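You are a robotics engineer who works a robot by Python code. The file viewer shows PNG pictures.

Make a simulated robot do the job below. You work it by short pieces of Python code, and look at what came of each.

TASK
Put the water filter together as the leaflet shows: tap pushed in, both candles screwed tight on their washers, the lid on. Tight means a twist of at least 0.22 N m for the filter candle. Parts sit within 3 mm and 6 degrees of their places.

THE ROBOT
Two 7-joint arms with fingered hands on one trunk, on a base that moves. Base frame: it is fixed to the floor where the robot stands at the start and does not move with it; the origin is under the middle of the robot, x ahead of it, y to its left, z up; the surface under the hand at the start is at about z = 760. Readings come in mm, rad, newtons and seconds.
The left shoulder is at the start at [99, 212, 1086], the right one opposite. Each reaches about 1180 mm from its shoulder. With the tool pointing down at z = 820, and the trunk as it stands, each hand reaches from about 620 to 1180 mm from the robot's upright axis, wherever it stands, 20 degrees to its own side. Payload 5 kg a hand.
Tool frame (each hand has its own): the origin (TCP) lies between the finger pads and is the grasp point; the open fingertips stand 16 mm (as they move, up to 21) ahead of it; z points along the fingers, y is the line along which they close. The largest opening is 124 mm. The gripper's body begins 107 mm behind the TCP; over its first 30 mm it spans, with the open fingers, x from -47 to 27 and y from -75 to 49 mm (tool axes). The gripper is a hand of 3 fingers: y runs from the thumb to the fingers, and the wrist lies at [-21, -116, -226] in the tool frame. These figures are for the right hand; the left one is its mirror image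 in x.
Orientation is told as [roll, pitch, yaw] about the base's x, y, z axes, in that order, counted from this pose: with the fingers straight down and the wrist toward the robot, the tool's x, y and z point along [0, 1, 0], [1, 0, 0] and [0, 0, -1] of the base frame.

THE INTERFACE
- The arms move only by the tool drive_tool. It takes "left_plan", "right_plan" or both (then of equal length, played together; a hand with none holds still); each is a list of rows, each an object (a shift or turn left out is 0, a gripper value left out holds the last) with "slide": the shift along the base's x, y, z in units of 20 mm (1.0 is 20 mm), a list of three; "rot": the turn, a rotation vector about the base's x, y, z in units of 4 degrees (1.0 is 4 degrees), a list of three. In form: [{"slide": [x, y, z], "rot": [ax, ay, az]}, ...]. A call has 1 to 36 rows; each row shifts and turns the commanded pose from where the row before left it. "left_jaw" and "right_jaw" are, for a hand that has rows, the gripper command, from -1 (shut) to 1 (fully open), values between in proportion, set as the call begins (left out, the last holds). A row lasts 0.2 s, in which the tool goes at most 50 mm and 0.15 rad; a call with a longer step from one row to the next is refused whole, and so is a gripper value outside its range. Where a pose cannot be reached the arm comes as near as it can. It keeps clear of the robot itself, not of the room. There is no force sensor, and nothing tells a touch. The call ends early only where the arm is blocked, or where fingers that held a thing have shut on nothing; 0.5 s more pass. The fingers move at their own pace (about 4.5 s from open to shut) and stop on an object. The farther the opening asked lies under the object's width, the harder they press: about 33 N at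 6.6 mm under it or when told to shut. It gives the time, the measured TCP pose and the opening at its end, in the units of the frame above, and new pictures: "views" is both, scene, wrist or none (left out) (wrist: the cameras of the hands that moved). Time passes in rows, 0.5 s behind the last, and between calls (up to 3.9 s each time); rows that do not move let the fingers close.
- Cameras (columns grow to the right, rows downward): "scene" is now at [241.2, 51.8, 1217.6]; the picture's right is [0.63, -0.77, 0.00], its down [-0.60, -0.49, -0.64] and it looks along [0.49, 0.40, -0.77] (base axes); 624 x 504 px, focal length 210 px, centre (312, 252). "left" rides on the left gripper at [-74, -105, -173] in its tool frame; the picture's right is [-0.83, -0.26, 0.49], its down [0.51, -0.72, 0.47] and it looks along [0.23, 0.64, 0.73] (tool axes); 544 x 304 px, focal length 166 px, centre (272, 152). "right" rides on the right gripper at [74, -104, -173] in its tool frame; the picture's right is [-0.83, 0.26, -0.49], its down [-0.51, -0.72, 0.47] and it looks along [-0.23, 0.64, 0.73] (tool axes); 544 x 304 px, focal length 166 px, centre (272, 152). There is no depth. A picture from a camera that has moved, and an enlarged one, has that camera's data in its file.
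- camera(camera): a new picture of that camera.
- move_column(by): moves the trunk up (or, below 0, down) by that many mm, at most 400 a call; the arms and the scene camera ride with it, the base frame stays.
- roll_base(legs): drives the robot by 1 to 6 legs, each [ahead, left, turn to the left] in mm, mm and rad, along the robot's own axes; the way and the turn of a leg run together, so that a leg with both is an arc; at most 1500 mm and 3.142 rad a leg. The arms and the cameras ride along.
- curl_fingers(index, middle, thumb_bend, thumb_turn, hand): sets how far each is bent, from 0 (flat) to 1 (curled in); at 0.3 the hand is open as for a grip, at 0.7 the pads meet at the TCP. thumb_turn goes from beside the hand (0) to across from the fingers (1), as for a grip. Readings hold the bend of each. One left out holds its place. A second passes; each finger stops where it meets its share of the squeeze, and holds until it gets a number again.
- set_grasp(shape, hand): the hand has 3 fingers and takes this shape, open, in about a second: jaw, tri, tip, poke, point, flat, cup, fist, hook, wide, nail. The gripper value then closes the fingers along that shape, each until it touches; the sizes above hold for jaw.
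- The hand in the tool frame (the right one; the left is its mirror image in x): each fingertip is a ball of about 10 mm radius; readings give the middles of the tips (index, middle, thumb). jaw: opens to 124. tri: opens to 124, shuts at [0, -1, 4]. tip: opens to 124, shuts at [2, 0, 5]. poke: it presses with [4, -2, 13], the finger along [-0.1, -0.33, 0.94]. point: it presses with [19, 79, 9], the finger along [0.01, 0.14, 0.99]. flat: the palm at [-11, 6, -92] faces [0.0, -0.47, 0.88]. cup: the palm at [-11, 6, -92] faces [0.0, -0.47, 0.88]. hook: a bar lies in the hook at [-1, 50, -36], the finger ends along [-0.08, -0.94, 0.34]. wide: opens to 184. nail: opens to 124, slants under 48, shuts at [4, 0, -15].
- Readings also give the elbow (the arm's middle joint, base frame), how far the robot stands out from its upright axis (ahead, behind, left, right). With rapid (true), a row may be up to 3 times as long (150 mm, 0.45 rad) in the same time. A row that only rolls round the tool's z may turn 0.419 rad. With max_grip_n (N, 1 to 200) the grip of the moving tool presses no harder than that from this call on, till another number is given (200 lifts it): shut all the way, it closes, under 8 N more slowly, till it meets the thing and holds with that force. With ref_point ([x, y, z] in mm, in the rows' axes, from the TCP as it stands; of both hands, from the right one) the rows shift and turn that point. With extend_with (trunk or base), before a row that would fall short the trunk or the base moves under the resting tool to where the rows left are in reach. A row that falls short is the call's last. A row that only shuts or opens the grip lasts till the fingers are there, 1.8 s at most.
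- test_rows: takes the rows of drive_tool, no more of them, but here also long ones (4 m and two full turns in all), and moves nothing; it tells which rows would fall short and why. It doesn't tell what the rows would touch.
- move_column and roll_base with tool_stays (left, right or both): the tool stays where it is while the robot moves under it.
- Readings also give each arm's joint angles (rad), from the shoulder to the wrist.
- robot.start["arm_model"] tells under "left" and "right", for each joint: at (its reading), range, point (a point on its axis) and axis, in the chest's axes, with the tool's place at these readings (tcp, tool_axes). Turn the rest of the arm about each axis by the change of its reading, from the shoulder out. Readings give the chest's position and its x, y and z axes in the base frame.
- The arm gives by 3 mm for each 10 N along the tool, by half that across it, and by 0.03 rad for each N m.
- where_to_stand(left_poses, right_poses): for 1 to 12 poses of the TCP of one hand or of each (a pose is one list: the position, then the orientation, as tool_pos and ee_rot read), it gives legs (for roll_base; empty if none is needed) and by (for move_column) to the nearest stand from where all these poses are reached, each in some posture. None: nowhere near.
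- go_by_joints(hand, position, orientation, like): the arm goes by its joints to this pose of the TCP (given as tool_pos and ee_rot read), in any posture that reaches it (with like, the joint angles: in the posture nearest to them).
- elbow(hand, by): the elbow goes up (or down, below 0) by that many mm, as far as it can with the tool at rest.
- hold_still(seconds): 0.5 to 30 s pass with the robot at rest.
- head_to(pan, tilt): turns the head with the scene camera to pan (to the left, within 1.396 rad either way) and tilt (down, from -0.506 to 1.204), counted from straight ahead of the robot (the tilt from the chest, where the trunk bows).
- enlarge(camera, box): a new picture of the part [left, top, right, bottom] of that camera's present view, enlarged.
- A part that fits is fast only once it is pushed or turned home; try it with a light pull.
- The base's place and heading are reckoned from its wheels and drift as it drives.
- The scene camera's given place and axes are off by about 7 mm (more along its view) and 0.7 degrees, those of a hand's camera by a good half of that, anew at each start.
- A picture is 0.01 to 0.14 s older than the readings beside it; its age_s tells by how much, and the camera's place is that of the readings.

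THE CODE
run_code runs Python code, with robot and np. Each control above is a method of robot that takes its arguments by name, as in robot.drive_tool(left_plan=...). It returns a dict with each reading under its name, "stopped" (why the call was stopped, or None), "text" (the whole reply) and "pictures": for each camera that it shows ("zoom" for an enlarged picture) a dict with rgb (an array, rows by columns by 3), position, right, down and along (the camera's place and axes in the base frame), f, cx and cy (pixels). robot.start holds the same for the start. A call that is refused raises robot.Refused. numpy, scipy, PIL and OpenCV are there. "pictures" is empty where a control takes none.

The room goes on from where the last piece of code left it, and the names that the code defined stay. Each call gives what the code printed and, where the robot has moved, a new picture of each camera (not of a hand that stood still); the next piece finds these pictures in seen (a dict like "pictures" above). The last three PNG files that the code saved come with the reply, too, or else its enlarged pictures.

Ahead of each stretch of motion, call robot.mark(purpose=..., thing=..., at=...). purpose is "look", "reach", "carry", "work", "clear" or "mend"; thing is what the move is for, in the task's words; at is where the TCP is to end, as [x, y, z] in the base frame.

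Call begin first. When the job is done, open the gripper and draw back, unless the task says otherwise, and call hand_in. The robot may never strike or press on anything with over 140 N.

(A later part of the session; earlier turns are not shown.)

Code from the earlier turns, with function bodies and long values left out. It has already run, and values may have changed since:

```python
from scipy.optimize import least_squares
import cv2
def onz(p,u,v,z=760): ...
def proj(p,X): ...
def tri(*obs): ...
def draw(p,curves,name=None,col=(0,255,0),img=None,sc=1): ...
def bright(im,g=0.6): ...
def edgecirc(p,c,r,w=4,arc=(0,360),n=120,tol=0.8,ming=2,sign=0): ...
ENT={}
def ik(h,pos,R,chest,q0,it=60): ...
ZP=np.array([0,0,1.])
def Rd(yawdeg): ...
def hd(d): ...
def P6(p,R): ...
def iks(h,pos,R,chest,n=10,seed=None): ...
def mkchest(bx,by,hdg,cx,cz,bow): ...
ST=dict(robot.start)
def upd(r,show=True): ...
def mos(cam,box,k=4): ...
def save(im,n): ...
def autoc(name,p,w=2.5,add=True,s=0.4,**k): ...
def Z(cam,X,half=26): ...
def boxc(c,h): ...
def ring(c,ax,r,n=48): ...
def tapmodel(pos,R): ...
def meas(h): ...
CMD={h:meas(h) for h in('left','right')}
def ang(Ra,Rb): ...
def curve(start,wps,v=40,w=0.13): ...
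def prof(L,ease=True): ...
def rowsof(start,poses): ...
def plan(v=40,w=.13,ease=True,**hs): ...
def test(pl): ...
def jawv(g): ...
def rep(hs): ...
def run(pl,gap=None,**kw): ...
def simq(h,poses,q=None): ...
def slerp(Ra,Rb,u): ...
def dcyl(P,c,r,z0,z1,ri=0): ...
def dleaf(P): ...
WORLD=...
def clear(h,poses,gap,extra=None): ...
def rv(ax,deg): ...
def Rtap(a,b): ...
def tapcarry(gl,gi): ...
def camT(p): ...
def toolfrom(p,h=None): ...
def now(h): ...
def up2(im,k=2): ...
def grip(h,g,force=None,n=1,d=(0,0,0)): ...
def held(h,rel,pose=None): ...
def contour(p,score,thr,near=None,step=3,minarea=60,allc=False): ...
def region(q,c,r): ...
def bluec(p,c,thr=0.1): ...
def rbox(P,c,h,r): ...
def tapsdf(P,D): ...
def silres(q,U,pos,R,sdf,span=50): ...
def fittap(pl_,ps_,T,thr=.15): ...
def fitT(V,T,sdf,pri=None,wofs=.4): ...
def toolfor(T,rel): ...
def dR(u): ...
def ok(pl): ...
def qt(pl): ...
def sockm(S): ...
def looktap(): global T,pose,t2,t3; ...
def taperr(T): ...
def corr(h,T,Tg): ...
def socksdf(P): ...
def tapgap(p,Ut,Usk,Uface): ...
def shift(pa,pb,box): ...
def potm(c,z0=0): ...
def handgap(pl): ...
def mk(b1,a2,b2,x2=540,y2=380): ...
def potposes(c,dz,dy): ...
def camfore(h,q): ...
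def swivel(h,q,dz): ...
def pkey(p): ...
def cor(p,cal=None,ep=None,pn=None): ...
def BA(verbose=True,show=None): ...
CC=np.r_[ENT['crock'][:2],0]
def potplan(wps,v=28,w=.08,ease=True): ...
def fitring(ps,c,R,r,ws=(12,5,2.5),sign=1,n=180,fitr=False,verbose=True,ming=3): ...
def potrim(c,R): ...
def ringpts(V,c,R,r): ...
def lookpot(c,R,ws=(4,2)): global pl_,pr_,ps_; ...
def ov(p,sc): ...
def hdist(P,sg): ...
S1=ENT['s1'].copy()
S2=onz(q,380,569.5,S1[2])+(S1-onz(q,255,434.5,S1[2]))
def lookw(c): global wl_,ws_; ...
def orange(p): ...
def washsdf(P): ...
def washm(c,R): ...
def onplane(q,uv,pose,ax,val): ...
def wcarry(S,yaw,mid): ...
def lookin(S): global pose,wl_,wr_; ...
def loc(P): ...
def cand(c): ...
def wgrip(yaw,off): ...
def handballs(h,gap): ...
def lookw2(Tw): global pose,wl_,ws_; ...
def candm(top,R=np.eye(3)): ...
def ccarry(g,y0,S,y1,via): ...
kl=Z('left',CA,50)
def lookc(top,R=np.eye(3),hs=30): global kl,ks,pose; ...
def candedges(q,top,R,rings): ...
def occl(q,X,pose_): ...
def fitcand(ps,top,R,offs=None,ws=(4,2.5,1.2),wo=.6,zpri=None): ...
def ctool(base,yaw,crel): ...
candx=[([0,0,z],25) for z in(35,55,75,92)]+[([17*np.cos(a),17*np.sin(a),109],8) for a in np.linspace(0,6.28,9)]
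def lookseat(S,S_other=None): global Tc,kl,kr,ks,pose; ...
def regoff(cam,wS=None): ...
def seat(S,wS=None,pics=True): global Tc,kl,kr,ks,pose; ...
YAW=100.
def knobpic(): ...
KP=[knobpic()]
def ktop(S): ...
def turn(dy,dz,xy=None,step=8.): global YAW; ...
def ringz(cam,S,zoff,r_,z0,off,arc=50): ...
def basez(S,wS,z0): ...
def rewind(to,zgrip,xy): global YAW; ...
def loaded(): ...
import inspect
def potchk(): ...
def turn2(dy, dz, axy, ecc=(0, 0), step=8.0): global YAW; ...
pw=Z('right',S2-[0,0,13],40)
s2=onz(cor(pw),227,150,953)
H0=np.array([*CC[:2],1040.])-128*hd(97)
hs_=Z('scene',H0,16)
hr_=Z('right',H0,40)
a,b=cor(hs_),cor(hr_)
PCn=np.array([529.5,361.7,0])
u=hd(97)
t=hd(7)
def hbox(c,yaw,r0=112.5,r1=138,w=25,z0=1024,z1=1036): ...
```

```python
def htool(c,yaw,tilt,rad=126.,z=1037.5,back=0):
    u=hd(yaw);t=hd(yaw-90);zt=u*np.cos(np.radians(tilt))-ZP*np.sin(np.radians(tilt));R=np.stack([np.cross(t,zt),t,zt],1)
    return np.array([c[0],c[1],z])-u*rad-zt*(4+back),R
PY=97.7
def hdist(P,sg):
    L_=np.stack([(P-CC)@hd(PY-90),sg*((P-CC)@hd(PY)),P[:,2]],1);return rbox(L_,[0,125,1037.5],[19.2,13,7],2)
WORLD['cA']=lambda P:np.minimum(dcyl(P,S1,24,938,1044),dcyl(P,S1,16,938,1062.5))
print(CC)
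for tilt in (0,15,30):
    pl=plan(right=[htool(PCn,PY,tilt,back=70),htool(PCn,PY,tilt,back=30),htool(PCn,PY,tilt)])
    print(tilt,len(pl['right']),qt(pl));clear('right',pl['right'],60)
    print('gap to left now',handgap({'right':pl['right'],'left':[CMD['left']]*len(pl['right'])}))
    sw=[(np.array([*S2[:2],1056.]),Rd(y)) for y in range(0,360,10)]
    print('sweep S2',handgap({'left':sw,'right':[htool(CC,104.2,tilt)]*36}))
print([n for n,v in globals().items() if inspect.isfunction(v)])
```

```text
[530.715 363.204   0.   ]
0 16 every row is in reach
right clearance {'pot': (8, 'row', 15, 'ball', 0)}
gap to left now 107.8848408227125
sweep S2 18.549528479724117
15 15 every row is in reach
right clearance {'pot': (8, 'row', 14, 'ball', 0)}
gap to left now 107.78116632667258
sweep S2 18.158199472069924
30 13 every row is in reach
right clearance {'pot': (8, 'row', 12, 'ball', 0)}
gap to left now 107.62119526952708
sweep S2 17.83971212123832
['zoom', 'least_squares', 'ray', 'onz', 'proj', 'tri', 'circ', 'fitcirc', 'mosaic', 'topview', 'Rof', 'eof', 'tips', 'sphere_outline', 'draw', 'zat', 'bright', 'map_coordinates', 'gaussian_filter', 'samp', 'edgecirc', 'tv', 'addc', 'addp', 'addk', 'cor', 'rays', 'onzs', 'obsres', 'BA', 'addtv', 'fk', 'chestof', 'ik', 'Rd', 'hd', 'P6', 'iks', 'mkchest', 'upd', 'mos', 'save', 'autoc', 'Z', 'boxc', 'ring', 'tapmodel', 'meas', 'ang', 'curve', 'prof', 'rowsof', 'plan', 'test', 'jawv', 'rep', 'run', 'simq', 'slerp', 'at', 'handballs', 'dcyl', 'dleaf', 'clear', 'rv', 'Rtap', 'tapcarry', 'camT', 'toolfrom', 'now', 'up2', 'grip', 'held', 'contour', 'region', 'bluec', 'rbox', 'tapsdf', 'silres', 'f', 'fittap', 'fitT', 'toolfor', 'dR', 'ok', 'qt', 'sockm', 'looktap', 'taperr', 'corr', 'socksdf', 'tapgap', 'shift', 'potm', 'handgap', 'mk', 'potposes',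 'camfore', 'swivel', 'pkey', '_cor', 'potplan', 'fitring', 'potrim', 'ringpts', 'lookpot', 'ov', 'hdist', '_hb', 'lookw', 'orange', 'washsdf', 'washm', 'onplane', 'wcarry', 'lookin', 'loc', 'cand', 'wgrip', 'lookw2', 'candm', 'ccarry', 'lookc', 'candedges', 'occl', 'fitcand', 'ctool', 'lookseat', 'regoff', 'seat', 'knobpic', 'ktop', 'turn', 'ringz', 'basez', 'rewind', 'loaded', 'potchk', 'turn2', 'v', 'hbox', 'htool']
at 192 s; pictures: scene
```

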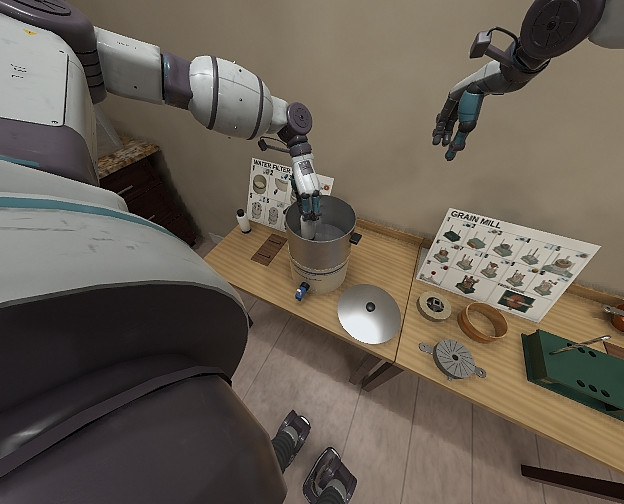

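```python
print([j['range'] for j in robot.start['arm_model']['right']['joints']] if 'joints' in robot.start['arm_model']['right'] else robot.start['arm_model']['right'].keys())
for tilt in (0,15,30):
    pl=plan(right=[htool(PCn,PY,tilt,back=70),htool(PCn,PY,tilt,back=30),htool(PCn,PY,tilt)])
    try: print(tilt,simq('right',pl['right']))
    except Exception as e: print(e)
```

```text
dict_keys(['at', 'range', 'point', 'axis', 'slides', 'tcp', 'tool_axes'])
0 [(array([ 2.135,  0.385, -1.736,  1.632,  1.48 , -0.964,  0.773]), np.float64(0.000180888476934456), 0.7860888425226003, array([ 463.435, -357.49 , 1495.382])), (array([ 2.029,  0.445, -1.651,  1.691,  1.418, -0.939,  0.851]), np.float64(9.379668029901457e-05), 0.8223475947263714, array([ 466.15 , -384.565, 1449.321])), (array([ 1.928,  0.498, -1.582,  1.744,  1.365, -0.895,  0.925]), np.float64(5.323155428432742e-05), 0.7688348483693894, array([ 463.669, -407.936, 1406.031])), (array([ 1.828,  0.545, -1.523,  1.793,  1.317, -0.838,  0.996]), np.float64(3.23786270215205e-05), 0.7204730582014276, array([ 457.013, -428.315, 1364.686])), (array([ 1.729,  0.587, -1.472,  1.836,  1.269, -0.771,  1.065]), np.float64(2.067469837257418e-05), 0.6775638220626423, array([ 446.833, -445.937, 1324.748])), (array([ 1.627,  0.622, -1.424,  1.873,  1.218, -0.695,  1.133]), np.float64(1.366902464441948e-05), 0.6404908747423046, array([ 433.576, -460.79 , 1285.788])), (array([ 1.522,  0.651, -1.379,  1.904,  1.162, -0.614,  1.202]), np.float64(9.451957823737123e-06), 0.6096774776706402, array([ 417.52 , -472.704, 1247.307])), (array([ 1.411,  0.672, -1.332,  1.928,  1.101, -0.529,  1.271]), np.float64(7.26471397224601e-06), 0.5855401089028107, array([ 398.693, -481.357, 1208.596])), (array([ 1.291,  0.683, -1.28 ,  1.945,  1.034,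 -0.445,  1.338]), np.float64(6.665503863448378e-06), 0.5684323385495613, array([ 376.744, -486.235, 1168.75 ])), (array([ 1.161,  0.683, -1.219,  1.955,  0.966, -0.362,  1.398]), np.float64(6.8616171971362835e-06), 0.5585629786588462, array([ 350.942, -486.643, 1127.145])), (array([ 1.023,  0.669, -1.152,  1.957,  0.906, -0.282,  1.442]), np.float64(6.900485910714822e-06), 0.5558235935179918, array([ 320.654, -481.955, 1084.369])), (array([ 0.882,  0.642, -1.085,  1.954,  0.861, -0.201,  1.466]), np.float64(6.427794243921678e-06), 0.5591915493091455, array([ 285.888, -471.91 , 1042.232])), (array([ 0.734,  0.596, -1.019,  1.952,  0.822, -0.127,  1.47 ]), np.float64(6.212377670261413e-06), 0.5610483304826304, array([ 244.194, -454.291,  999.249])), (array([ 0.655,  0.505, -0.962,  1.952,  0.772, -0.181,  1.441]), np.float64(7.342568770903462e-06), 0.5609468167910743, array([ 225.243, -416.539,  965.834])), (array([ 0.626,  0.428, -0.937,  1.935,  0.737, -0.226,  1.419]), np.float64(7.667633947591528e-06), 0.5783718463365723, array([ 220.255, -383.175,  947.477])), (array([ 0.613,  0.392, -0.927,  1.926,  0.724, -0.246,  1.404]), np.float64(7.995651078499364e-06), 0.587556793232084, array([ 217.311, -367.15 ,  939.678]))]
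15 [(array([ 2.14 ,  0.383, -1.736,  1.634,  1.479, -0.97 ,  0.778]), np.float64(0.00018152706802174987), 0.784846133271432, array([ 462.914, -356.922, 1497.529])), (array([ 2.043,  0.442, -1.652,  1.697,  1.416, -0.956,  0.868]), np.float64(9.435146866305844e-05), 0.8164422659827701, array([ 465.258, -383.097, 1455.754])), (array([ 1.952,  0.494, -1.583,  1.757,  1.359, -0.925,  0.956]), np.float64(5.341330135576907e-05), 0.7565986029850398, array([ 463.153, -405.916, 1416.583])), (array([ 1.862,  0.54 , -1.526,  1.813,  1.303, -0.882,  1.045]), np.float64(3.2395080640490065e-05), 0.6999384808608964, array([ 457.473, -426.13 , 1379.005])), (array([ 1.771,  0.582, -1.475,  1.867,  1.243, -0.83 ,  1.136]), np.float64(2.0887275976034267e-05), 0.6467290172291886, array([ 448.72 , -443.99 , 1342.228])), (array([ 1.677,  0.619, -1.429,  1.916,  1.175, -0.772,  1.23 ]), np.float64(1.486990254710356e-05), 0.597371186632885, array([ 437.152, -459.464, 1305.467])), (array([ 1.575,  0.65 , -1.382,  1.961,  1.095, -0.71 ,  1.327]), np.float64(1.3215953179345454e-05), 0.5524001536708225, array([ 422.766, -472.293, 1267.733])), (array([ 1.462,  0.673, -1.331,  2.001,  1.002, -0.649,  1.427]), np.float64(1.5105774732688904e-05), 0.5125007622626807, array([ 405.149, -481.962, 1227.696])), (array([ 1.332,  0.686, -1.271,  2.035,  0.896, -0.592,  1.525]), np.float64(1.877254084914632e-05), 0.4785736513038117, array([ 383.254, -487.595, 1183.821])), (array([ 1.181,  0.685, -1.197,  2.061,  0.782, -0.538,  1.612]), np.float64(2.23132440024075e-05), 0.4519155905800174, array([ 355.21 , -487.845, 1134.876])), (array([ 1.007,  0.664, -1.113,  2.078,  0.664, -0.484,  1.679]), np.float64(2.3931805346488758e-05), 0.43502722393045623, array([ 317.91 , -480.475, 1079.949])), (array([ 0.851,  0.623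, -1.048,  2.078,  0.571, -0.443,  1.695]), np.float64(2.2236065126584422e-05), 0.4352263199880584, array([ 279.504, -464.963, 1031.446])), (array([ 0.794,  0.544, -1.028,  2.053,  0.522, -0.473,  1.667]), np.float64(1.900240656228067e-05), 0.46009288221108147, array([ 271.429, -432.307, 1002.4  ])), (array([ 0.764,  0.474, -1.014,  2.027,  0.492, -0.502,  1.64 ]), np.float64(1.652406620264458e-05), 0.48636759493946924, array([ 268.319, -402.156,  983.036])), (array([ 0.744,  0.438, -1.002,  2.013,  0.485, -0.517,  1.615]), np.float64(1.5318367450116383e-05), 0.49987795935116086, array([ 264.475, -386.645,  973.006]))]
30 [(array([ 2.144,  0.384, -1.738,  1.64 ,  1.476, -0.973,  0.79 ]), np.float64(0.00018245664429656608), 0.7856575156463117, array([ 462.254, -357.297, 1499.112])), (array([ 2.053,  0.445, -1.655,  1.716,  1.404, -0.966,  0.907]), np.float64(9.492525415895506e-05), 0.7971166960505545, array([ 463.788, -384.247, 1459.942])), (array([ 1.966,  0.498, -1.588,  1.79 ,  1.335, -0.944,  1.024]), np.float64(5.3324369105281034e-05), 0.7235637190554101, array([ 461.364, -407.787, 1422.662])), (array([ 1.879,  0.546, -1.533,  1.861,  1.261, -0.911,  1.145]), np.float64(3.221667502124264e-05), 0.6524911229369443, array([ 455.73 , -428.591, 1386.081])), (array([ 1.788,  0.589, -1.484,  1.929,  1.176, -0.872,  1.27 ]), np.float64(2.193037878310126e-05), 0.584257629503542, array([ 447.261, -446.795, 1348.951])), (array([ 1.687,  0.626, -1.437,  1.994,  1.076, -0.831,  1.4  ]), np.float64(1.9706797477523417e-05), 0.519540244560093, array([ 435.973, -462.146, 1309.695])), (array([ 1.571,  0.654, -1.387,  2.054,  0.956, -0.793,  1.532]), np.float64(2.392744587273129e-05), 0.4594989907833398, array([ 421.303, -473.971, 1266.164])), (array([ 1.429,  0.671, -1.328,  2.107,  0.815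, -0.76 ,  1.66 ]), np.float64(3.14287120389487e-05), 0.40628473222617423, array([ 401.604, -480.929, 1215.448])), (array([ 1.259,  0.667, -1.263,  2.146,  0.657, -0.733,  1.766]), np.float64(3.825103974474701e-05), 0.3674977247404061, array([ 374.692, -480.031, 1156.13 ])), (array([ 1.115,  0.64 , -1.215,  2.152,  0.539, -0.719,  1.799]), np.float64(3.842726626615e-05), 0.36129737587115107, array([ 349.241, -469.496, 1105.45 ])), (array([ 1.039,  0.57 , -1.194,  2.12 ,  0.474, -0.739,  1.778]), np.float64(3.320832454405033e-05), 0.3927844095072226, array([ 342.188, -441.104, 1070.78 ])), (array([ 0.991,  0.504, -1.176,  2.087,  0.435, -0.762,  1.751]), np.float64(2.865391805744805e-05), 0.4263432679309487, array([ 338.371, -412.967, 1046.073])), (array([ 0.957,  0.469, -1.156,  2.07 ,  0.423, -0.774,  1.722]), np.float64(2.5698563257376047e-05), 0.44321207381577077, array([ 332.716, -398.089, 1031.334]))]
at 192 s; pictures: none, as the robot has not moved
```

```python
TI=20;RD=127.5
gH=htool(PCn,PY,TI,RD)
robot.mark(purpose='reach',thing='upper pot',at=gH[0].round(1).tolist())
r=upd(robot.set_grasp(shape='tri',hand='right'),False)
pl=plan(right=[htool(PCn,PY,TI,RD,back=75),htool(PCn,PY,TI,RD,back=30)])
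print(qt(pl));clear('right',pl['right'],110)
r=run(pl,gap={'right':56})
def lookh(yaw=None):
    global hs_,hr_,poseR
    poseR=now('right');H0=np.array([*CC[:2],1037.5])-126*hd(yaw or PY)
    hs_=Z('scene',H0,26);hr_=Z('right',H0,56)
    cv_=hbox(PCn,yaw or PY,w=19.2,z0=1031,z1=1044)
    save(np.vstack([bright(draw(cor(hs_),cv_),.6),np.pad(bright(draw(cor(hr_),cv_),.6),((0,0),(0,80),(0,0)))]),'a')
lookh();now('left')
```

```text
every row is in reach
right clearance {'pot': (38, 'row', 13, 'ball', 0)}
["right joints allow a turn about the tool's z of: [2.967, -6.283]"]
t 196.5 chest [7.7, 0.5, 1356.9]
right [ 548.8  203.7 1052.6] err [-2.1  0.   3.5] roterr [0.06 0.12 0.21] gap 56.5 tips [[11.8, 37.5, 4.5], [-11.9, 37.6, 5.1], [0.6, -38.9, 4.0]] 
   q [1.133, 0.616, -1.386, 2.072, 0.197, -0.483, 2.192] elbow [352.8, -457.9, 1104.1]
right settled [ 549.9  203.5 1051.6] err [-1.  -0.2  2.5] [-0.05  0.05  0.13]
left settled [ 520.2  414.6 1056.7] err [2.3 0.7 0.5] [-0.28  0.23  0.42]
at 197 s; pictures: scene, right, a.png
```

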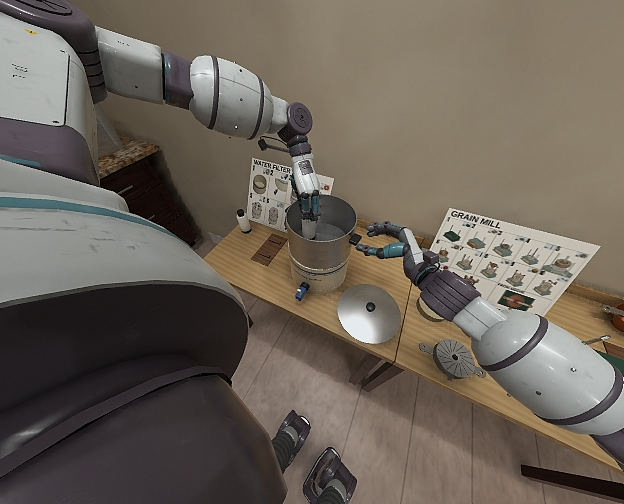

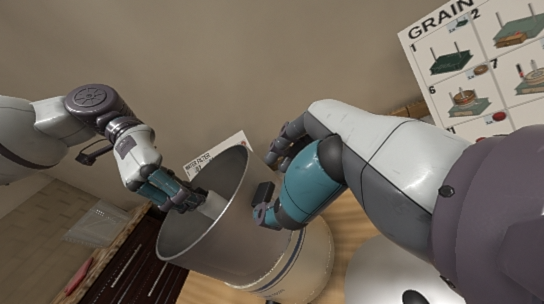

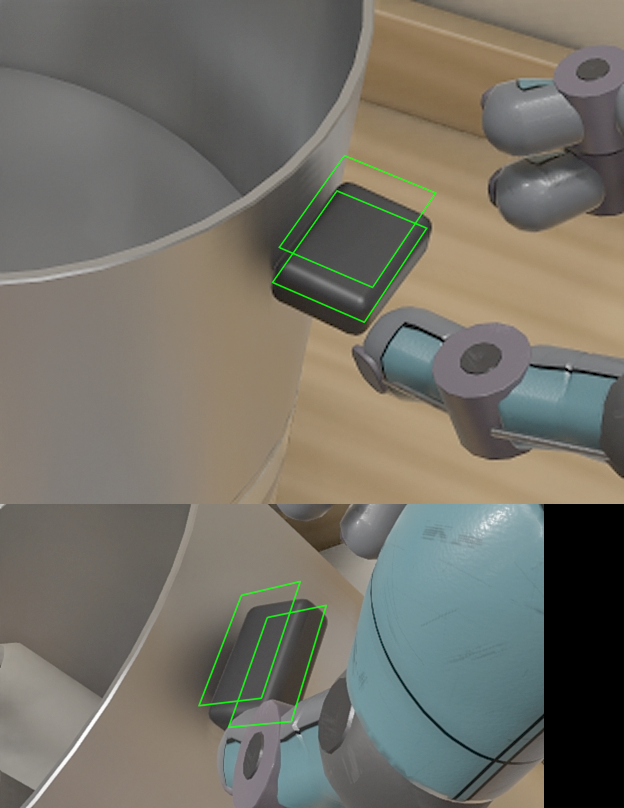

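```python
p=potchk()
def hpts(c,yaw,dim):
    # surface samples of a rounded box
    w,l,h,rr=dim;g=np.array([[np.cos(a)*np.cos(b),np.sin(a)*np.cos(b),np.sin(b)] for a in np.linspace(0,2*np.pi,17)[:-1] for b in np.linspace(-np.pi/2,np.pi/2,9)])*rr
    C=np.array([[sx*(w-rr),sy*(l-rr),sz*(h-rr)] for sx in(-1,1) for sy in(-1,1) for sz in(-1,1)])
    P=(C[:,None]+g[None]).reshape(-1,3);return P@np.stack([hd(yaw-90),hd(yaw),ZP])+c
def darkc(p,X,thr):
    g=cv2.GaussianBlur(p['rgb'],(0,0),1).astype(float);m=((g.max(-1)<thr)&(g[...,0]-g[...,2]<9)).astype(np.uint8)
    cs,_=cv2.findContours(m,cv2.RETR_EXTERNAL,cv2.CHAIN_APPROX_NONE);uv=proj(cor(p),X[None])[0]
    return max(cs,key=lambda c:cv2.pointPolygonTest(c,tuple(uv),True))[:,0].astype(float)+.5
pts={0:[(345,182),(380,193),(425,214),(432,228),(428,245),(400,285),(368,328),(356,335),(320,321),(280,303),(272,290),(275,270),(300,235),(335,189)],
     1:[(252,101),(280,98),(306,95),(320,105),(327,117),(315,160),(300,205),(208,207),(228,155),(245,108),(215,220)]}
def f(x):
    r=[]
    for i,p in enumerate((hs_,hr_)):
        uv=proj(cor(p),hpts(x[:3],x[3],(x[4],x[5],x[6],3.)));hull=cv2.convexHull(uv.astype(np.float32),returnPoints=False)[:,0];A=uv[hull];E=np.roll(A,-1,0)-A;N=np.stack([E[:,1],-E[:,0]],1);N/=np.linalg.norm(N,axis=1)[:,None]+1e-9
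        if ((A.mean(0)-A)*N).sum(1).mean()>0: N=-N
        r+=[(((np.array(u)-A)*N).sum(1)).max() for u in pts[i]]
    return np.array(r)
s=least_squares(f,[*(PCn-125*hd(97.5))[:2],1033,97.5,19,13,6.5],diff_step=1e-5);print(s.x.round(1),np.abs(s.fun).mean());HF=s.x
print('rad',np.linalg.norm((HF[:3]-PCn)[:2]),'az',np.degrees(np.arctan2(*(PCn-HF[:3])[1::-1])))
```

```text
crock scene 61 [530.2 363.  114.9] 0.22
pot1 scene 84 [532.  361.2 109.5] 0.14
[ 542.5  235.2 1035.5   94.9   19.7   13.1    7. ] 1.3458929973022506
rad 127.1516447744919 az 95.84819606217988
at 197 s; pictures: 1078_zoom.png
```

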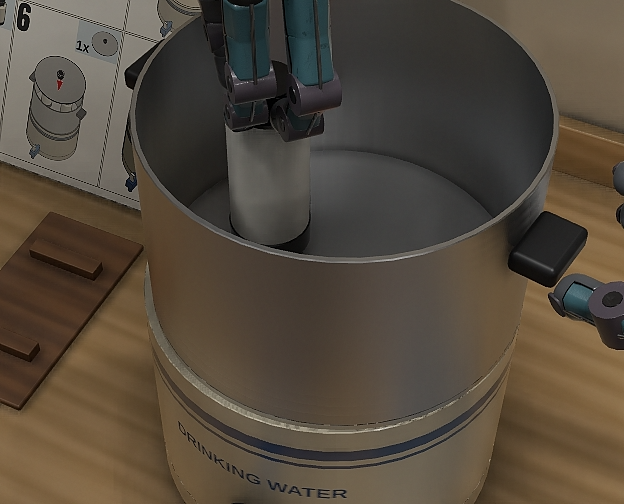

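```python
PCn=np.array([532.,361.2,0]);PY=94.8;HZ=1035.5-2.5
gH=htool(PCn+[.8,0,0],PY,TI,RD+.5,HZ)
robot.mark(purpose='reach',thing='upper pot',at=gH[0].round(1).tolist())
pl=plan(v=14,right=[htool(PCn+[.8,0,0],PY,TI,RD+.5,HZ,back=16),gH]);print(qt(pl));clear('right',pl['right'],56)
r=run(pl)
def lookh(yaw=None):
    global hs_,hr_,poseR
    poseR=now('right');H0=np.array([*CC[:2],1036])-126*hd(yaw or PY)
    hs_=Z('scene',H0,26);hr_=Z('right',H0,56)
    cv_=hbox(PCn,yaw or PY,r0=113.3,r1=139.5,w=19.5,z0=1028.5,z1=1042.5)
    save(np.vstack([bright(draw(cor(hs_),cv_),.6),np.pad(bright(draw(cor(hr_),cv_),.6),((0,0),(0,80),(0,0)))]),'a')
lookh();now('left');print(poseR[1].T@(HF[:3]-poseR[0]),ST['left_fingertips'])
```

```text
every row is in reach
right clearance {'pot': (6, 'row', 3, 'ball', 2)}
["right joints allow a turn about the tool's z of: [1.92, -6.283]"]
t 198.4 chest [7.9, 0.9, 1356.9]
right [ 543.5  228.9 1035.2] err [-0.3 -1.   0.8] roterr [ 0.27 -0.26  0.13] gap 56.5 tips [[11.8, 37.5, 4.5], [-11.9, 37.6, 5.1], [0.6, -38.9, 4.0]] 
   q [1.051, 0.548, -1.353, 2.059, 0.086, -0.564, 2.222] elbow [343.2, -431.6, 1061.8]
right settled [ 544.4  229.1 1036.4] err [ 0.5 -0.8  2. ] [ 0.24 -0.26  0.05]
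left settled [ 520.3  414.5 1056.6] err [2.3 0.6 0.4] [-0.27  0.23  0.43]
[ 1.365 -1.384  6.194] [[-11.0, 11.5, 1.9], [11.7, 22.0, 3.5], [1.5, -21.3, 2.3]]
at 198 s; pictures: scene, right, a.png
```

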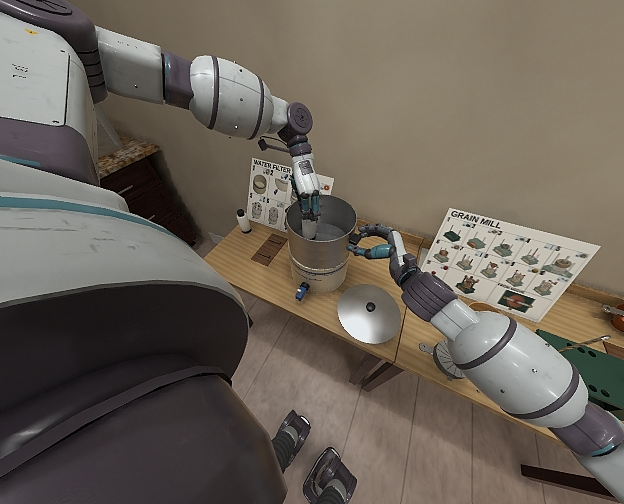

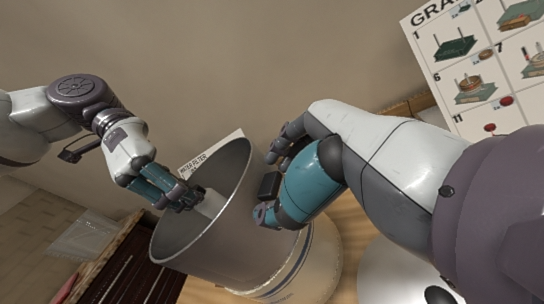

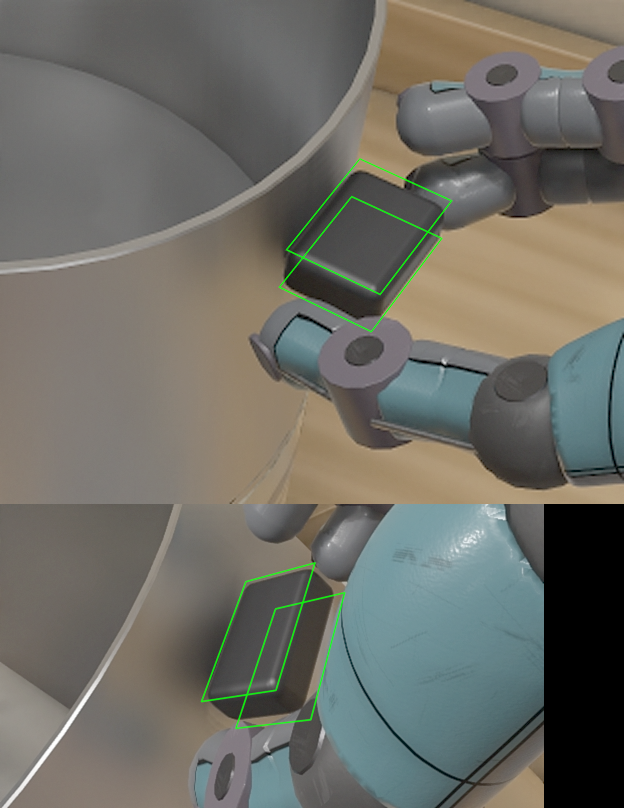

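```python
robot.mark(purpose='work',thing='upper pot',at=htool(CC,104.2,TI,RD+.5,HZ)[0].round(1).tolist())
pR,RR=CMD['right'];pR=pR+RR@np.array([.8,0,.5])
r=run({'right':[(pR,RR)]*5,'left':[CMD['left']]*5},gap={'right':30,'left':46},max_grip_n=18)
lookh();p=potchk()
```

```text
["left joints allow a turn about the tool's z of: [1.745, -3.142]", "right joints allow a turn about the tool's z of: [1.92, -6.283]"]
t 200.6 chest [8.6, 0.1, 1356.8]
right [ 542.8  229.3 1038.3] err [-1.  -1.3  3.4] roterr [ 0.28 -0.44  0.19] gap 35.3 tips [[11.9, 22.2, 2.5], [-12.9, 28.7, 3.7], [0.6, -26.6, 2.6]] 
   q [1.049, 0.545, -1.351, 2.061, 0.082, -0.565, 2.222] elbow [345.0, -430.0, 1066.0]
left [ 517.3  411.8 1058.2] err [-0.7 -2.1  2. ] roterr [-0.26 -0.    0.09] gap 47.9 tips [[-12.2, 31.8, 4.8], [13.2, 32.6, 3.7], [-0.4, -33.7, 3.0]] 
   q [-0.637, 1.983, 0.508, 1.772, 2.461, -1.243, -1.866] elbow [207.2, 640.3, 1463.2]
right settled [ 542.4  229.6 1036.7] err [-1.4 -1.   1.7] [ 0.2  -0.45  0.13]
crock scene 60 [530.1 363.1 114.9] 0.26
pot1 scene 83 [532.  361.2 109.4] 0.15
at 201 s; pictures: scene, right, left, a.png
```

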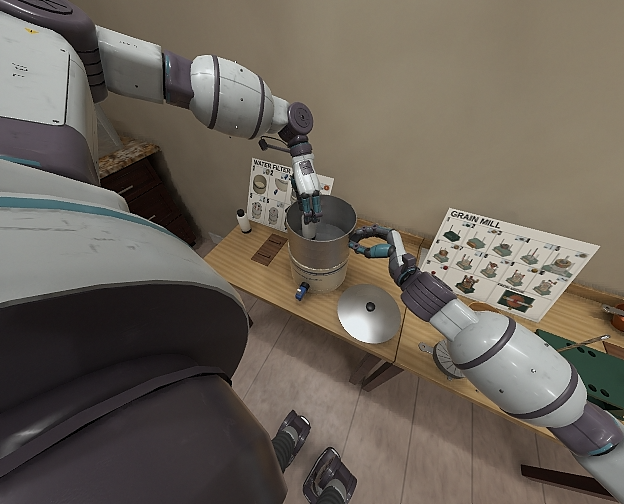

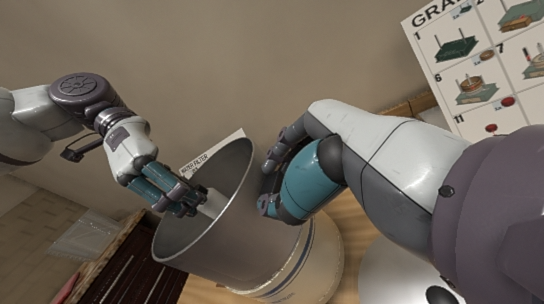

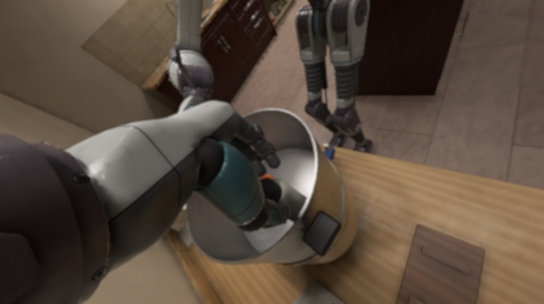

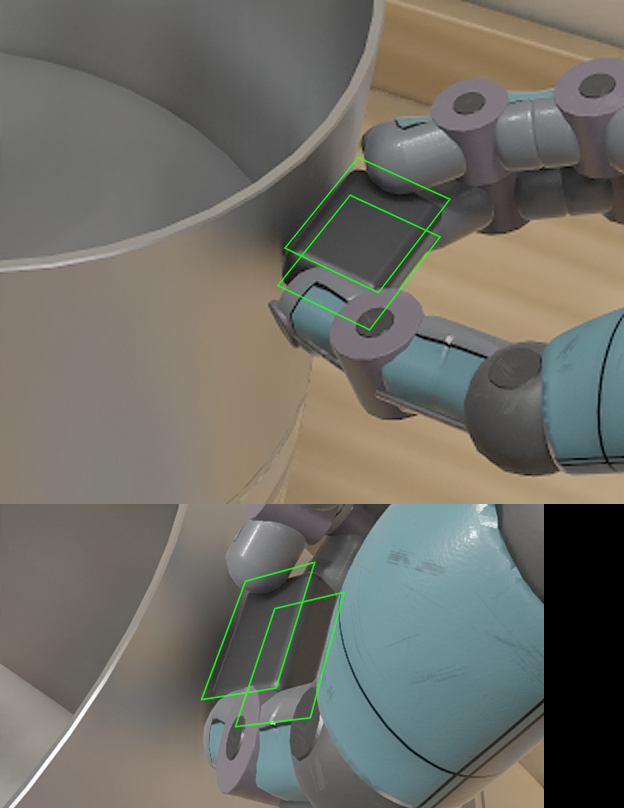

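```python
def potmove(c0,c1,dy,n,dz=0):
    p,R=CMD['right'];out=[]
    for u in prof(n):
        Q=rv(ZP,dy*u);out.append((c0+(c1-c0)*u+Q@(p-c0)+[0,0,dz*u],Q@R))
    return out
c1=np.array([530.5,362.9,0]);pr_=potmove(PCn,c1,9.6,5,dz=-.8);pL,RL=CMD['left'];tL=np.array([517.7,412.4,pL[2]])
pl={'right':pr_,'left':[(pL+(tL-pL)*u,RL) for u in prof(5)]};print(qt(pl))
r=run(pl);PCn=c1.copy();PY=104.2
lookh();p=potchk();pose=now('left');KP.append(knobpic());save(np.vstack(KP[-3:]),'k')
```

```text
every row is in reach
["left joints allow a turn about the tool's z of: [1.745, -3.142]", "right joints allow a turn about the tool's z of: [2.967, -6.283]"]
t 202.4 chest [7.6, -0.6, 1356.1]
right [ 564.1  235.9 1036.8] err [ 0.2 -0.2  2.7] roterr [ 0.32 -0.04 -0.08] gap 34.7 tips [[11.9, 22.2, 2.5], [-13.1, 27.2, 4.7], [-0.9, -27.0, 2.7]] 
   q [1.241, 0.552, -1.492, 1.937, 0.298, -0.326, 2.142] elbow [389.1, -431.8, 1126.8]
left [ 518.   411.4 1057.6] err [ 0.3 -1.   1.4] roterr [-0.26 -0.    0.09] gap 47.9 tips [[-12.2, 31.8, 4.8], [13.2, 32.6, 3.7], [-0.4, -33.7, 3.0]] 
   q [-0.635, 1.983, 0.508, 1.777, 2.459, -1.241, -1.862] elbow [204.1, 642.3, 1463.6]
right settled [ 564.   236.  1037.6] err [ 0.1 -0.2  3.4] [ 0.27 -0.08 -0.07]
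crock scene 63 [531.2 363.5 115.9] 0.23
pot1 scene 80 [533.9 363.4 109.4] 0.15
left settled [ 518.5  410.3 1056.9] err [ 0.8 -2.1  0.6] [-0.04  0.08 -0.01]
at 202 s; pictures: scene, right, a.png, k.png
```

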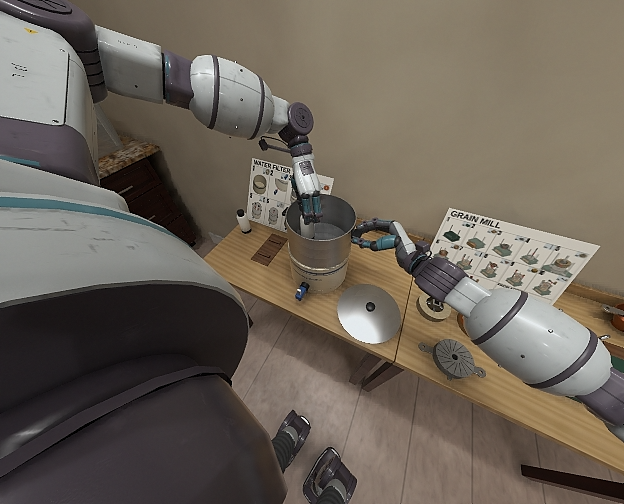

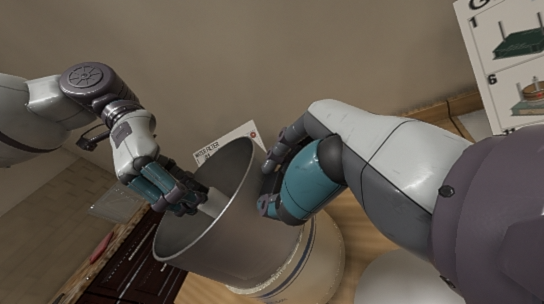

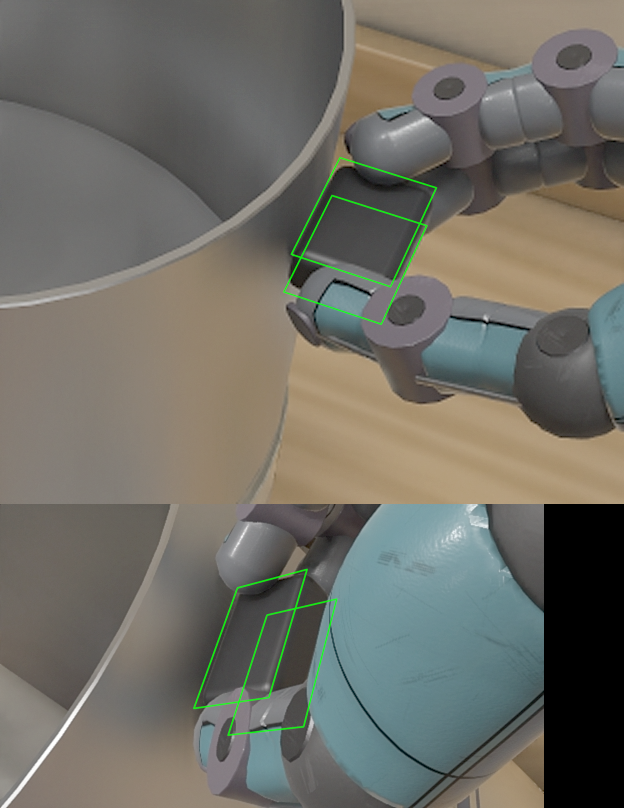

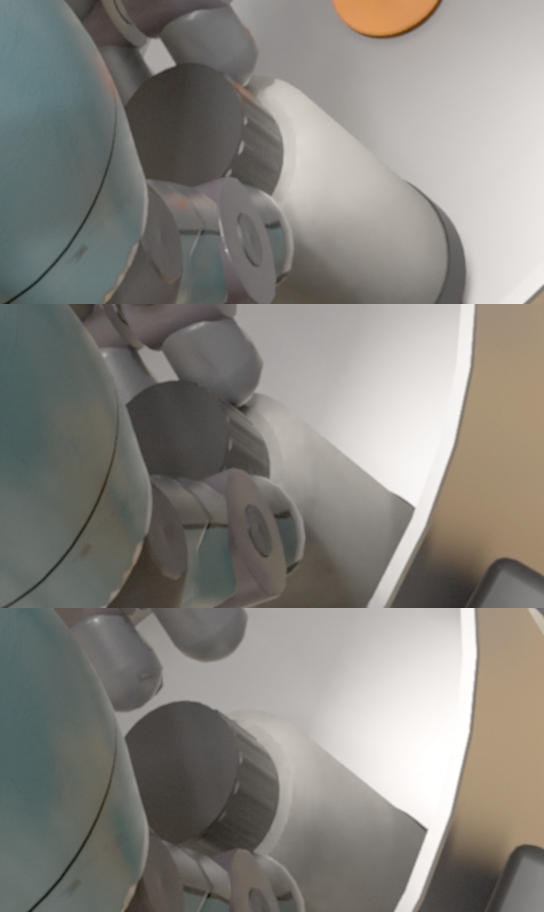

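```python
def fitk(S,zt):
    global pose,kl,ks,kr
    pose=now('left');kl=Z('left',np.r_[S[:2],zt-30],50);ks=Z('scene',np.r_[S[:2],zt-50],30);kr=Z('right',np.r_[S[:2],zt-20],40)
    T=fitcand([kl,ks,kr],np.r_[S[:2],zt],np.eye(3),wo=.6);return T
T=fitk(S1+[4,1,0],1062.3)
def kin(z=-6.):
    q=cor(Z('left',pose[0],40));c=pose[0]+pose[1]@np.array([0,0,z]);return q,c
q,c=kin();U,x,sd=edgecirc(q,T[0],16,w=3,sign=0,tol=.3);print(len(U),x,sd,'in tool',pose[1].T@(np.r_[x[:2],T[0][2]]-pose[0]))
```

```text
left settled [ 518.5  410.3 1056.9] err [ 0.8 -2.1  0.6] [-0.04  0.08 -0.01]
top [ 522.3  412.9 1062.8] base [521.7 411.2 940.4] axis deg [0.3 0.8] [33, 39, 17] med 0.08 offs [-0.   1.  -0.1 -0.2 -0.2  0.1  0.3 -0.8  0. ] sd [1.  1.2 1.4 0.3 0.2]
59 [521.615 414.303  15.655] 0.11756735965551465 in tool [ 1.014 -4.896 -5.998]
at 202 s; pictures: c.png
```

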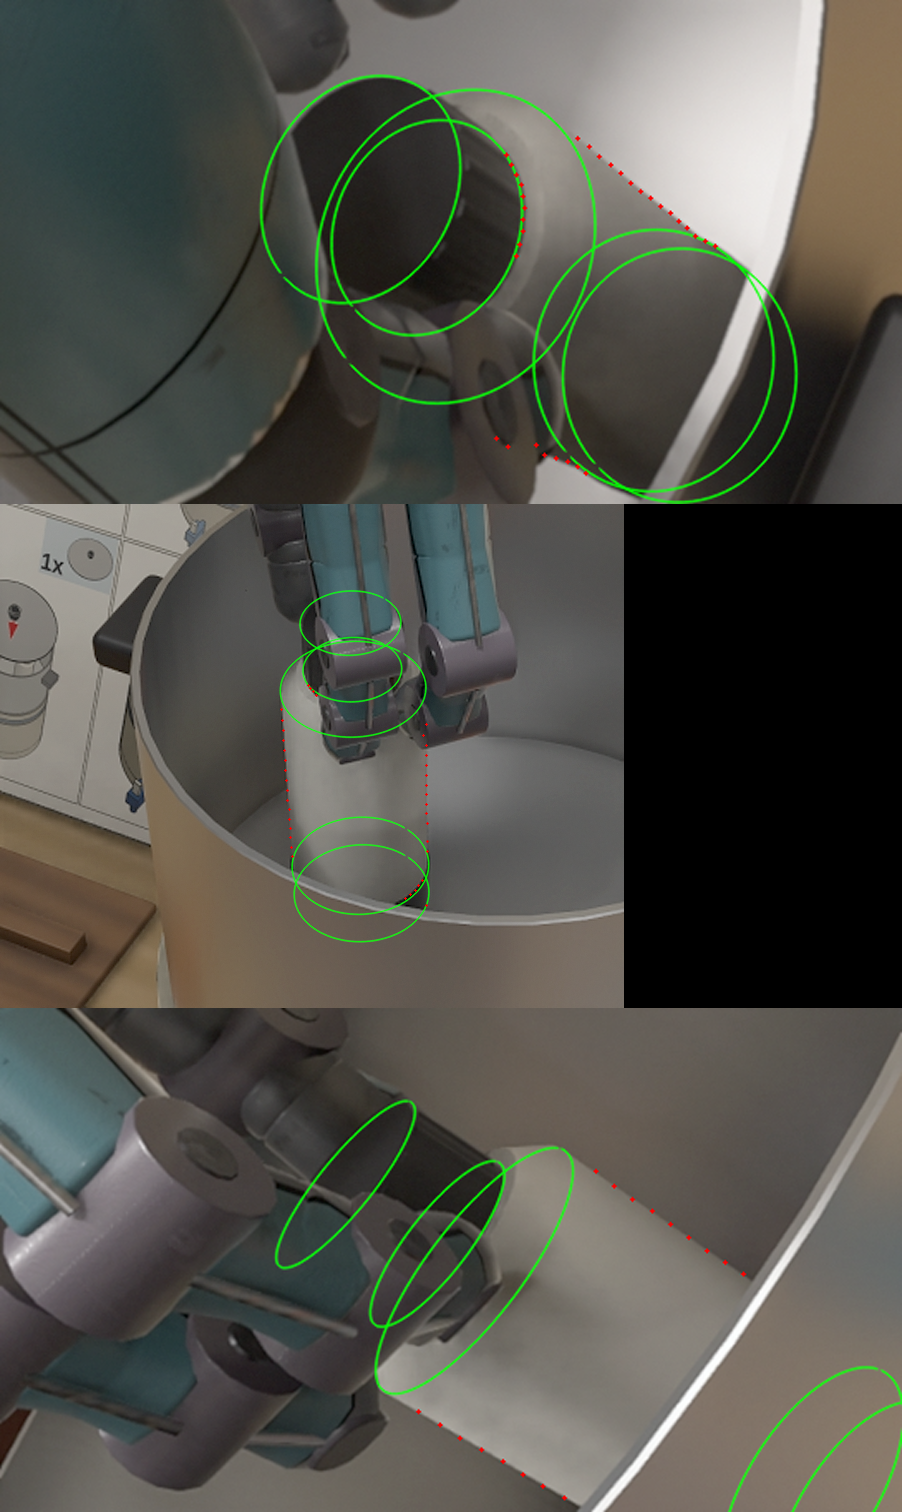

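```python
robot.mark(purpose='work',thing='filter candle',at=[520.3,414.3,1055.2])
pR,RR=CMD['right'];pL,RL=CMD['left']
r=run({'right':[(pR+[0,0,-1.2],RR),(pR+[0,0,-2.4],RR)],'left':[(pL+[1.3,1,-.5],RL),(pL+[2.6,1.9,-1],RL)]})
r=grip('left',18.5,33,n=4)
pose=now('left');KP.append(knobpic());save(np.vstack(KP[-3:]),'k');p=potchk();now('right')
```

```text
["left joints allow a turn about the tool's z of: [1.745, -1.396]", "right joints allow a turn about the tool's z of: [2.967, -6.283]"]
t 202.9 chest [7.3, -0.6, 1356.1]
right [ 561.8  234.9 1036.8] err [-2.1 -1.2  5.1] roterr [ 0.35 -0.15 -0.08] gap 34.5 tips [[11.8, 20.7, 3.7], [-13.0, 27.8, 4.2], [-0.3, -27.4, 3.2]] 
   q [1.237, 0.552, -1.492, 1.936, 0.295, -0.325, 2.14] elbow [389.9, -431.8, 1126.1]
left [ 519.2  411.6 1056.6] err [-1.1 -2.7  1.4] roterr [-0.26 -0.    0.09] gap 47.9 tips [[-12.2, 31.8, 4.8], [13.2, 32.6, 3.7], [-0.4, -33.7, 3.0]] 
   q [-0.644, 1.988, 0.511, 1.768, 2.464, -1.241, -1.868] elbow [205.1, 644.6, 1462.6]
["left joints allow a turn about the tool's z of: [1.745, -1.396]"]
t 204.7 chest [7.3, -0.1, 1356.1]
left [ 519.4  414.5 1055.7] err [-0.9  0.2  0.5] roterr [-0.1   0.05  0.15] gap 25.6 tips [[-12.6, 19.5, 2.9], [12.3, 20.1, 3.1], [-1.2, -21.5, 3.4]] 
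   q [-0.642, 1.986, 0.511, 1.766, 2.463, -1.239, -1.868] elbow [209.7, 639.3, 1461.4]
left settled [ 522.3  411.7 1055.1] err [ 2.  -2.6 -0.1] [0.   0.01 0.15]
crock scene 63 [530.8 363.6 115.6] 0.21
pot1 scene 81 [533.3 363.2 109.4] 0.13
right settled [ 565.1  235.6 1036.7] err [ 1.2 -0.6  4.9] [ 0.24 -0.24 -0.09]
at 205 s; pictures: scene, left, k.png
```

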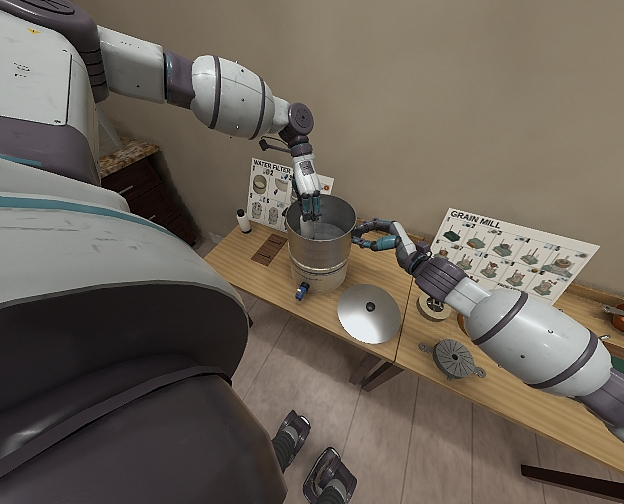

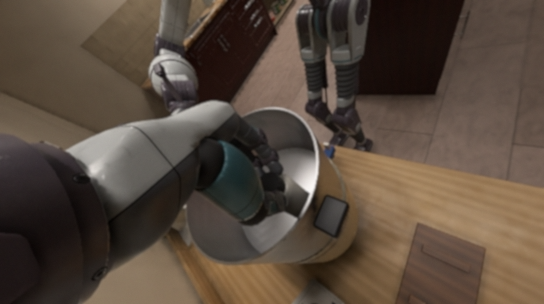

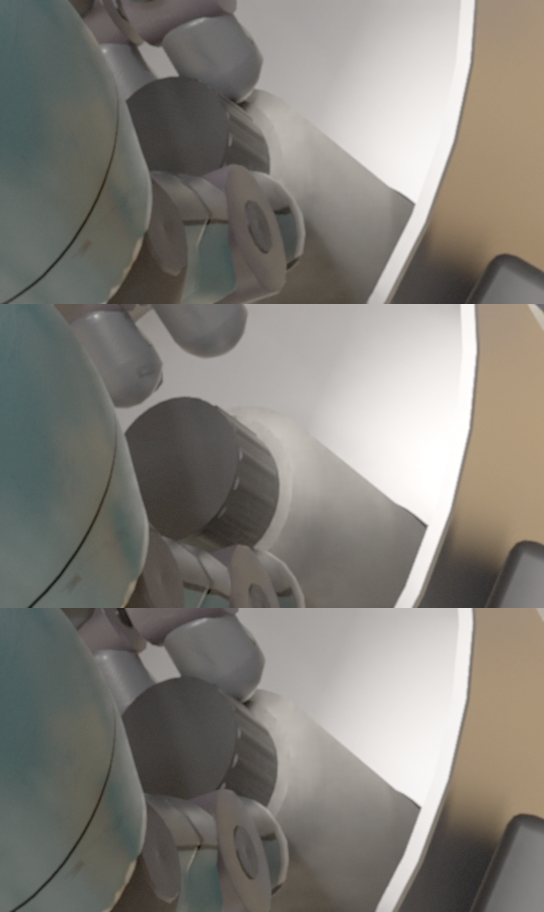

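```python
r=turn(-20,0,xy=[521.2,414.0],step=5.);print(loaded())
pose=now('left');p=potchk();now('right');print(ST['right_fingertips'])
```

```text
every row is in reach
["left joints allow a turn about the tool's z of: [1.396, -1.745]"]
t 206.0 chest [7.5, -0.4, 1356.0]
left [ 521.1  411.6 1055. ] err [-0.1 -2.4 -0.2] roterr [-0.32  0.25  0.9 ] gap 25.5 tips [[-12.2, 20.6, 4.3], [13.2, 19.0, 3.1], [-6.9, -21.4, 1.8]] 
   q [-0.716, 2.075, 0.562, 1.723, 2.436, -1.391, -2.115] elbow [248.0, 618.2, 1471.9]
yaw -136 cam/forearm (60, 92)
True
left settled [ 523.2  411.3 1054.6] err [ 2.  -2.7 -0.6] [-0.13  0.11  0.88]
crock scene 65 [530.6 363.7 115.6] 0.21
pot1 scene 85 [533.2 363.5 109.5] 0.14
right settled [ 565.   235.6 1036.7] err [ 1.1 -0.6  4.9] [ 0.24 -0.24 -0.09]
[[11.8, 20.7, 3.7], [-13.0, 27.8, 4.2], [0.5, -25.4, 3.5]]
at 206 s; pictures: scene, left, k.png
```

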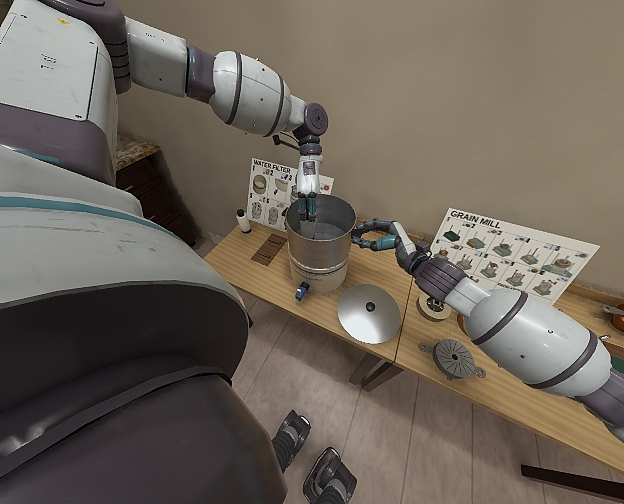

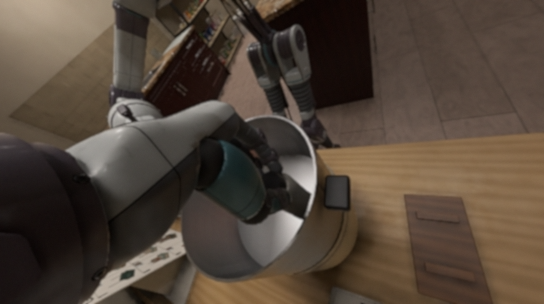

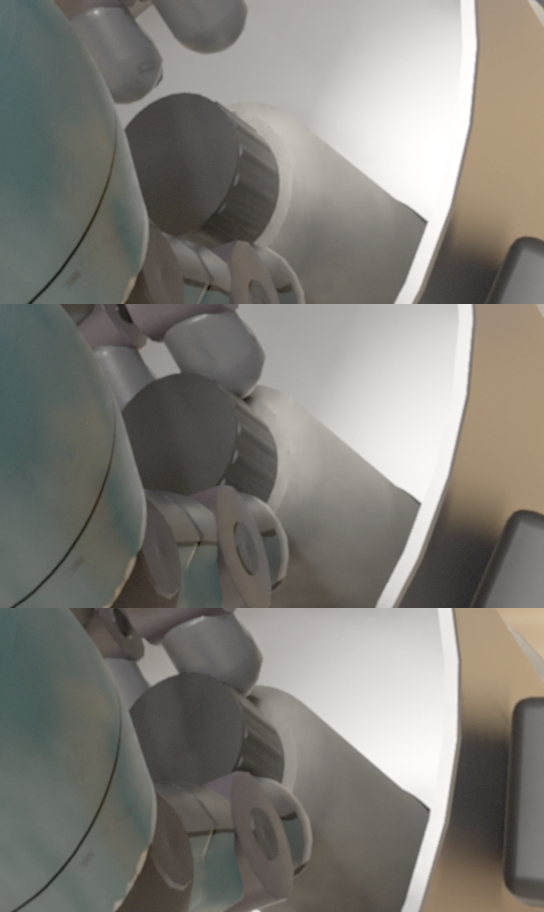

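```python
pR,RR=CMD['right'];pL,RL=CMD['left'];dL=np.array([-3.3,-.7,0]);dR_=np.array([-1.8,-.4,.8])
robot.mark(purpose='work',thing='upper pot',at=(pL+dL).round(1).tolist())
r=run({'right':[(pR+dR_*u,RR) for u in(.3,.7,1)],'left':[(pL+dL*u,rv(ZP,10*u)@RL) for u in(.3,.7,1)]});YAW+=10
pose=now('left');p=potchk();now('right');KP.append(knobpic());save(np.vstack(KP[-3:]),'k')
c=ENT['lid'];pp=Z('scene',c[:3],42);print(edgecirc(cor(pp),c[:3],114.7,w=5,sign=0,tol=.6)[1])
```

```text
["left joints allow a turn about the tool's z of: [1.571, -1.571]", "right joints allow a turn about the tool's z of: [2.967, -6.283]"]
t 207.2 chest [8.1, 0.9, 1356.7]
right [ 561.4  234.4 1036.8] err [-0.7 -1.3  4.3] roterr [ 0.24 -0.18 -0.13] gap 33.9 tips [[12.1, 22.1, 3.9], [-13.3, 28.6, 4.1], [0.5, -25.4, 3.5]] 
   q [1.236, 0.555, -1.489, 1.941, 0.293, -0.33, 2.138] elbow [386.8, -434.4, 1125.3]
left [ 519.5  412.9 1055.6] err [ 1.6 -0.4  0.4] roterr [-0.12  0.23  0.64] gap 23.6 tips [[-12.4, 17.6, 4.4], [13.0, 20.3, 3.6], [-2.3, -22.1, 2.7]] 
   q [-0.682, 2.025, 0.545, 1.747, 2.449, -1.319, -1.986] elbow [224.1, 630.8, 1467.6]
left settled [ 521.3  412.5 1056.6] err [ 3.4 -0.8  1.4] [-0.01  0.08  0.5 ]
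crock scene 62 [530.7 363.3 115.5] 0.22
pot1 scene 83 [533.2 363.1 109.5] 0.14
right settled [ 562.1  234.6 1037.3] err [ 0.1 -1.2  4.8] [ 0.23 -0.12 -0.16]
[502.815 104.536 114.711]
at 207 s; pictures: scene, left, k.png
```

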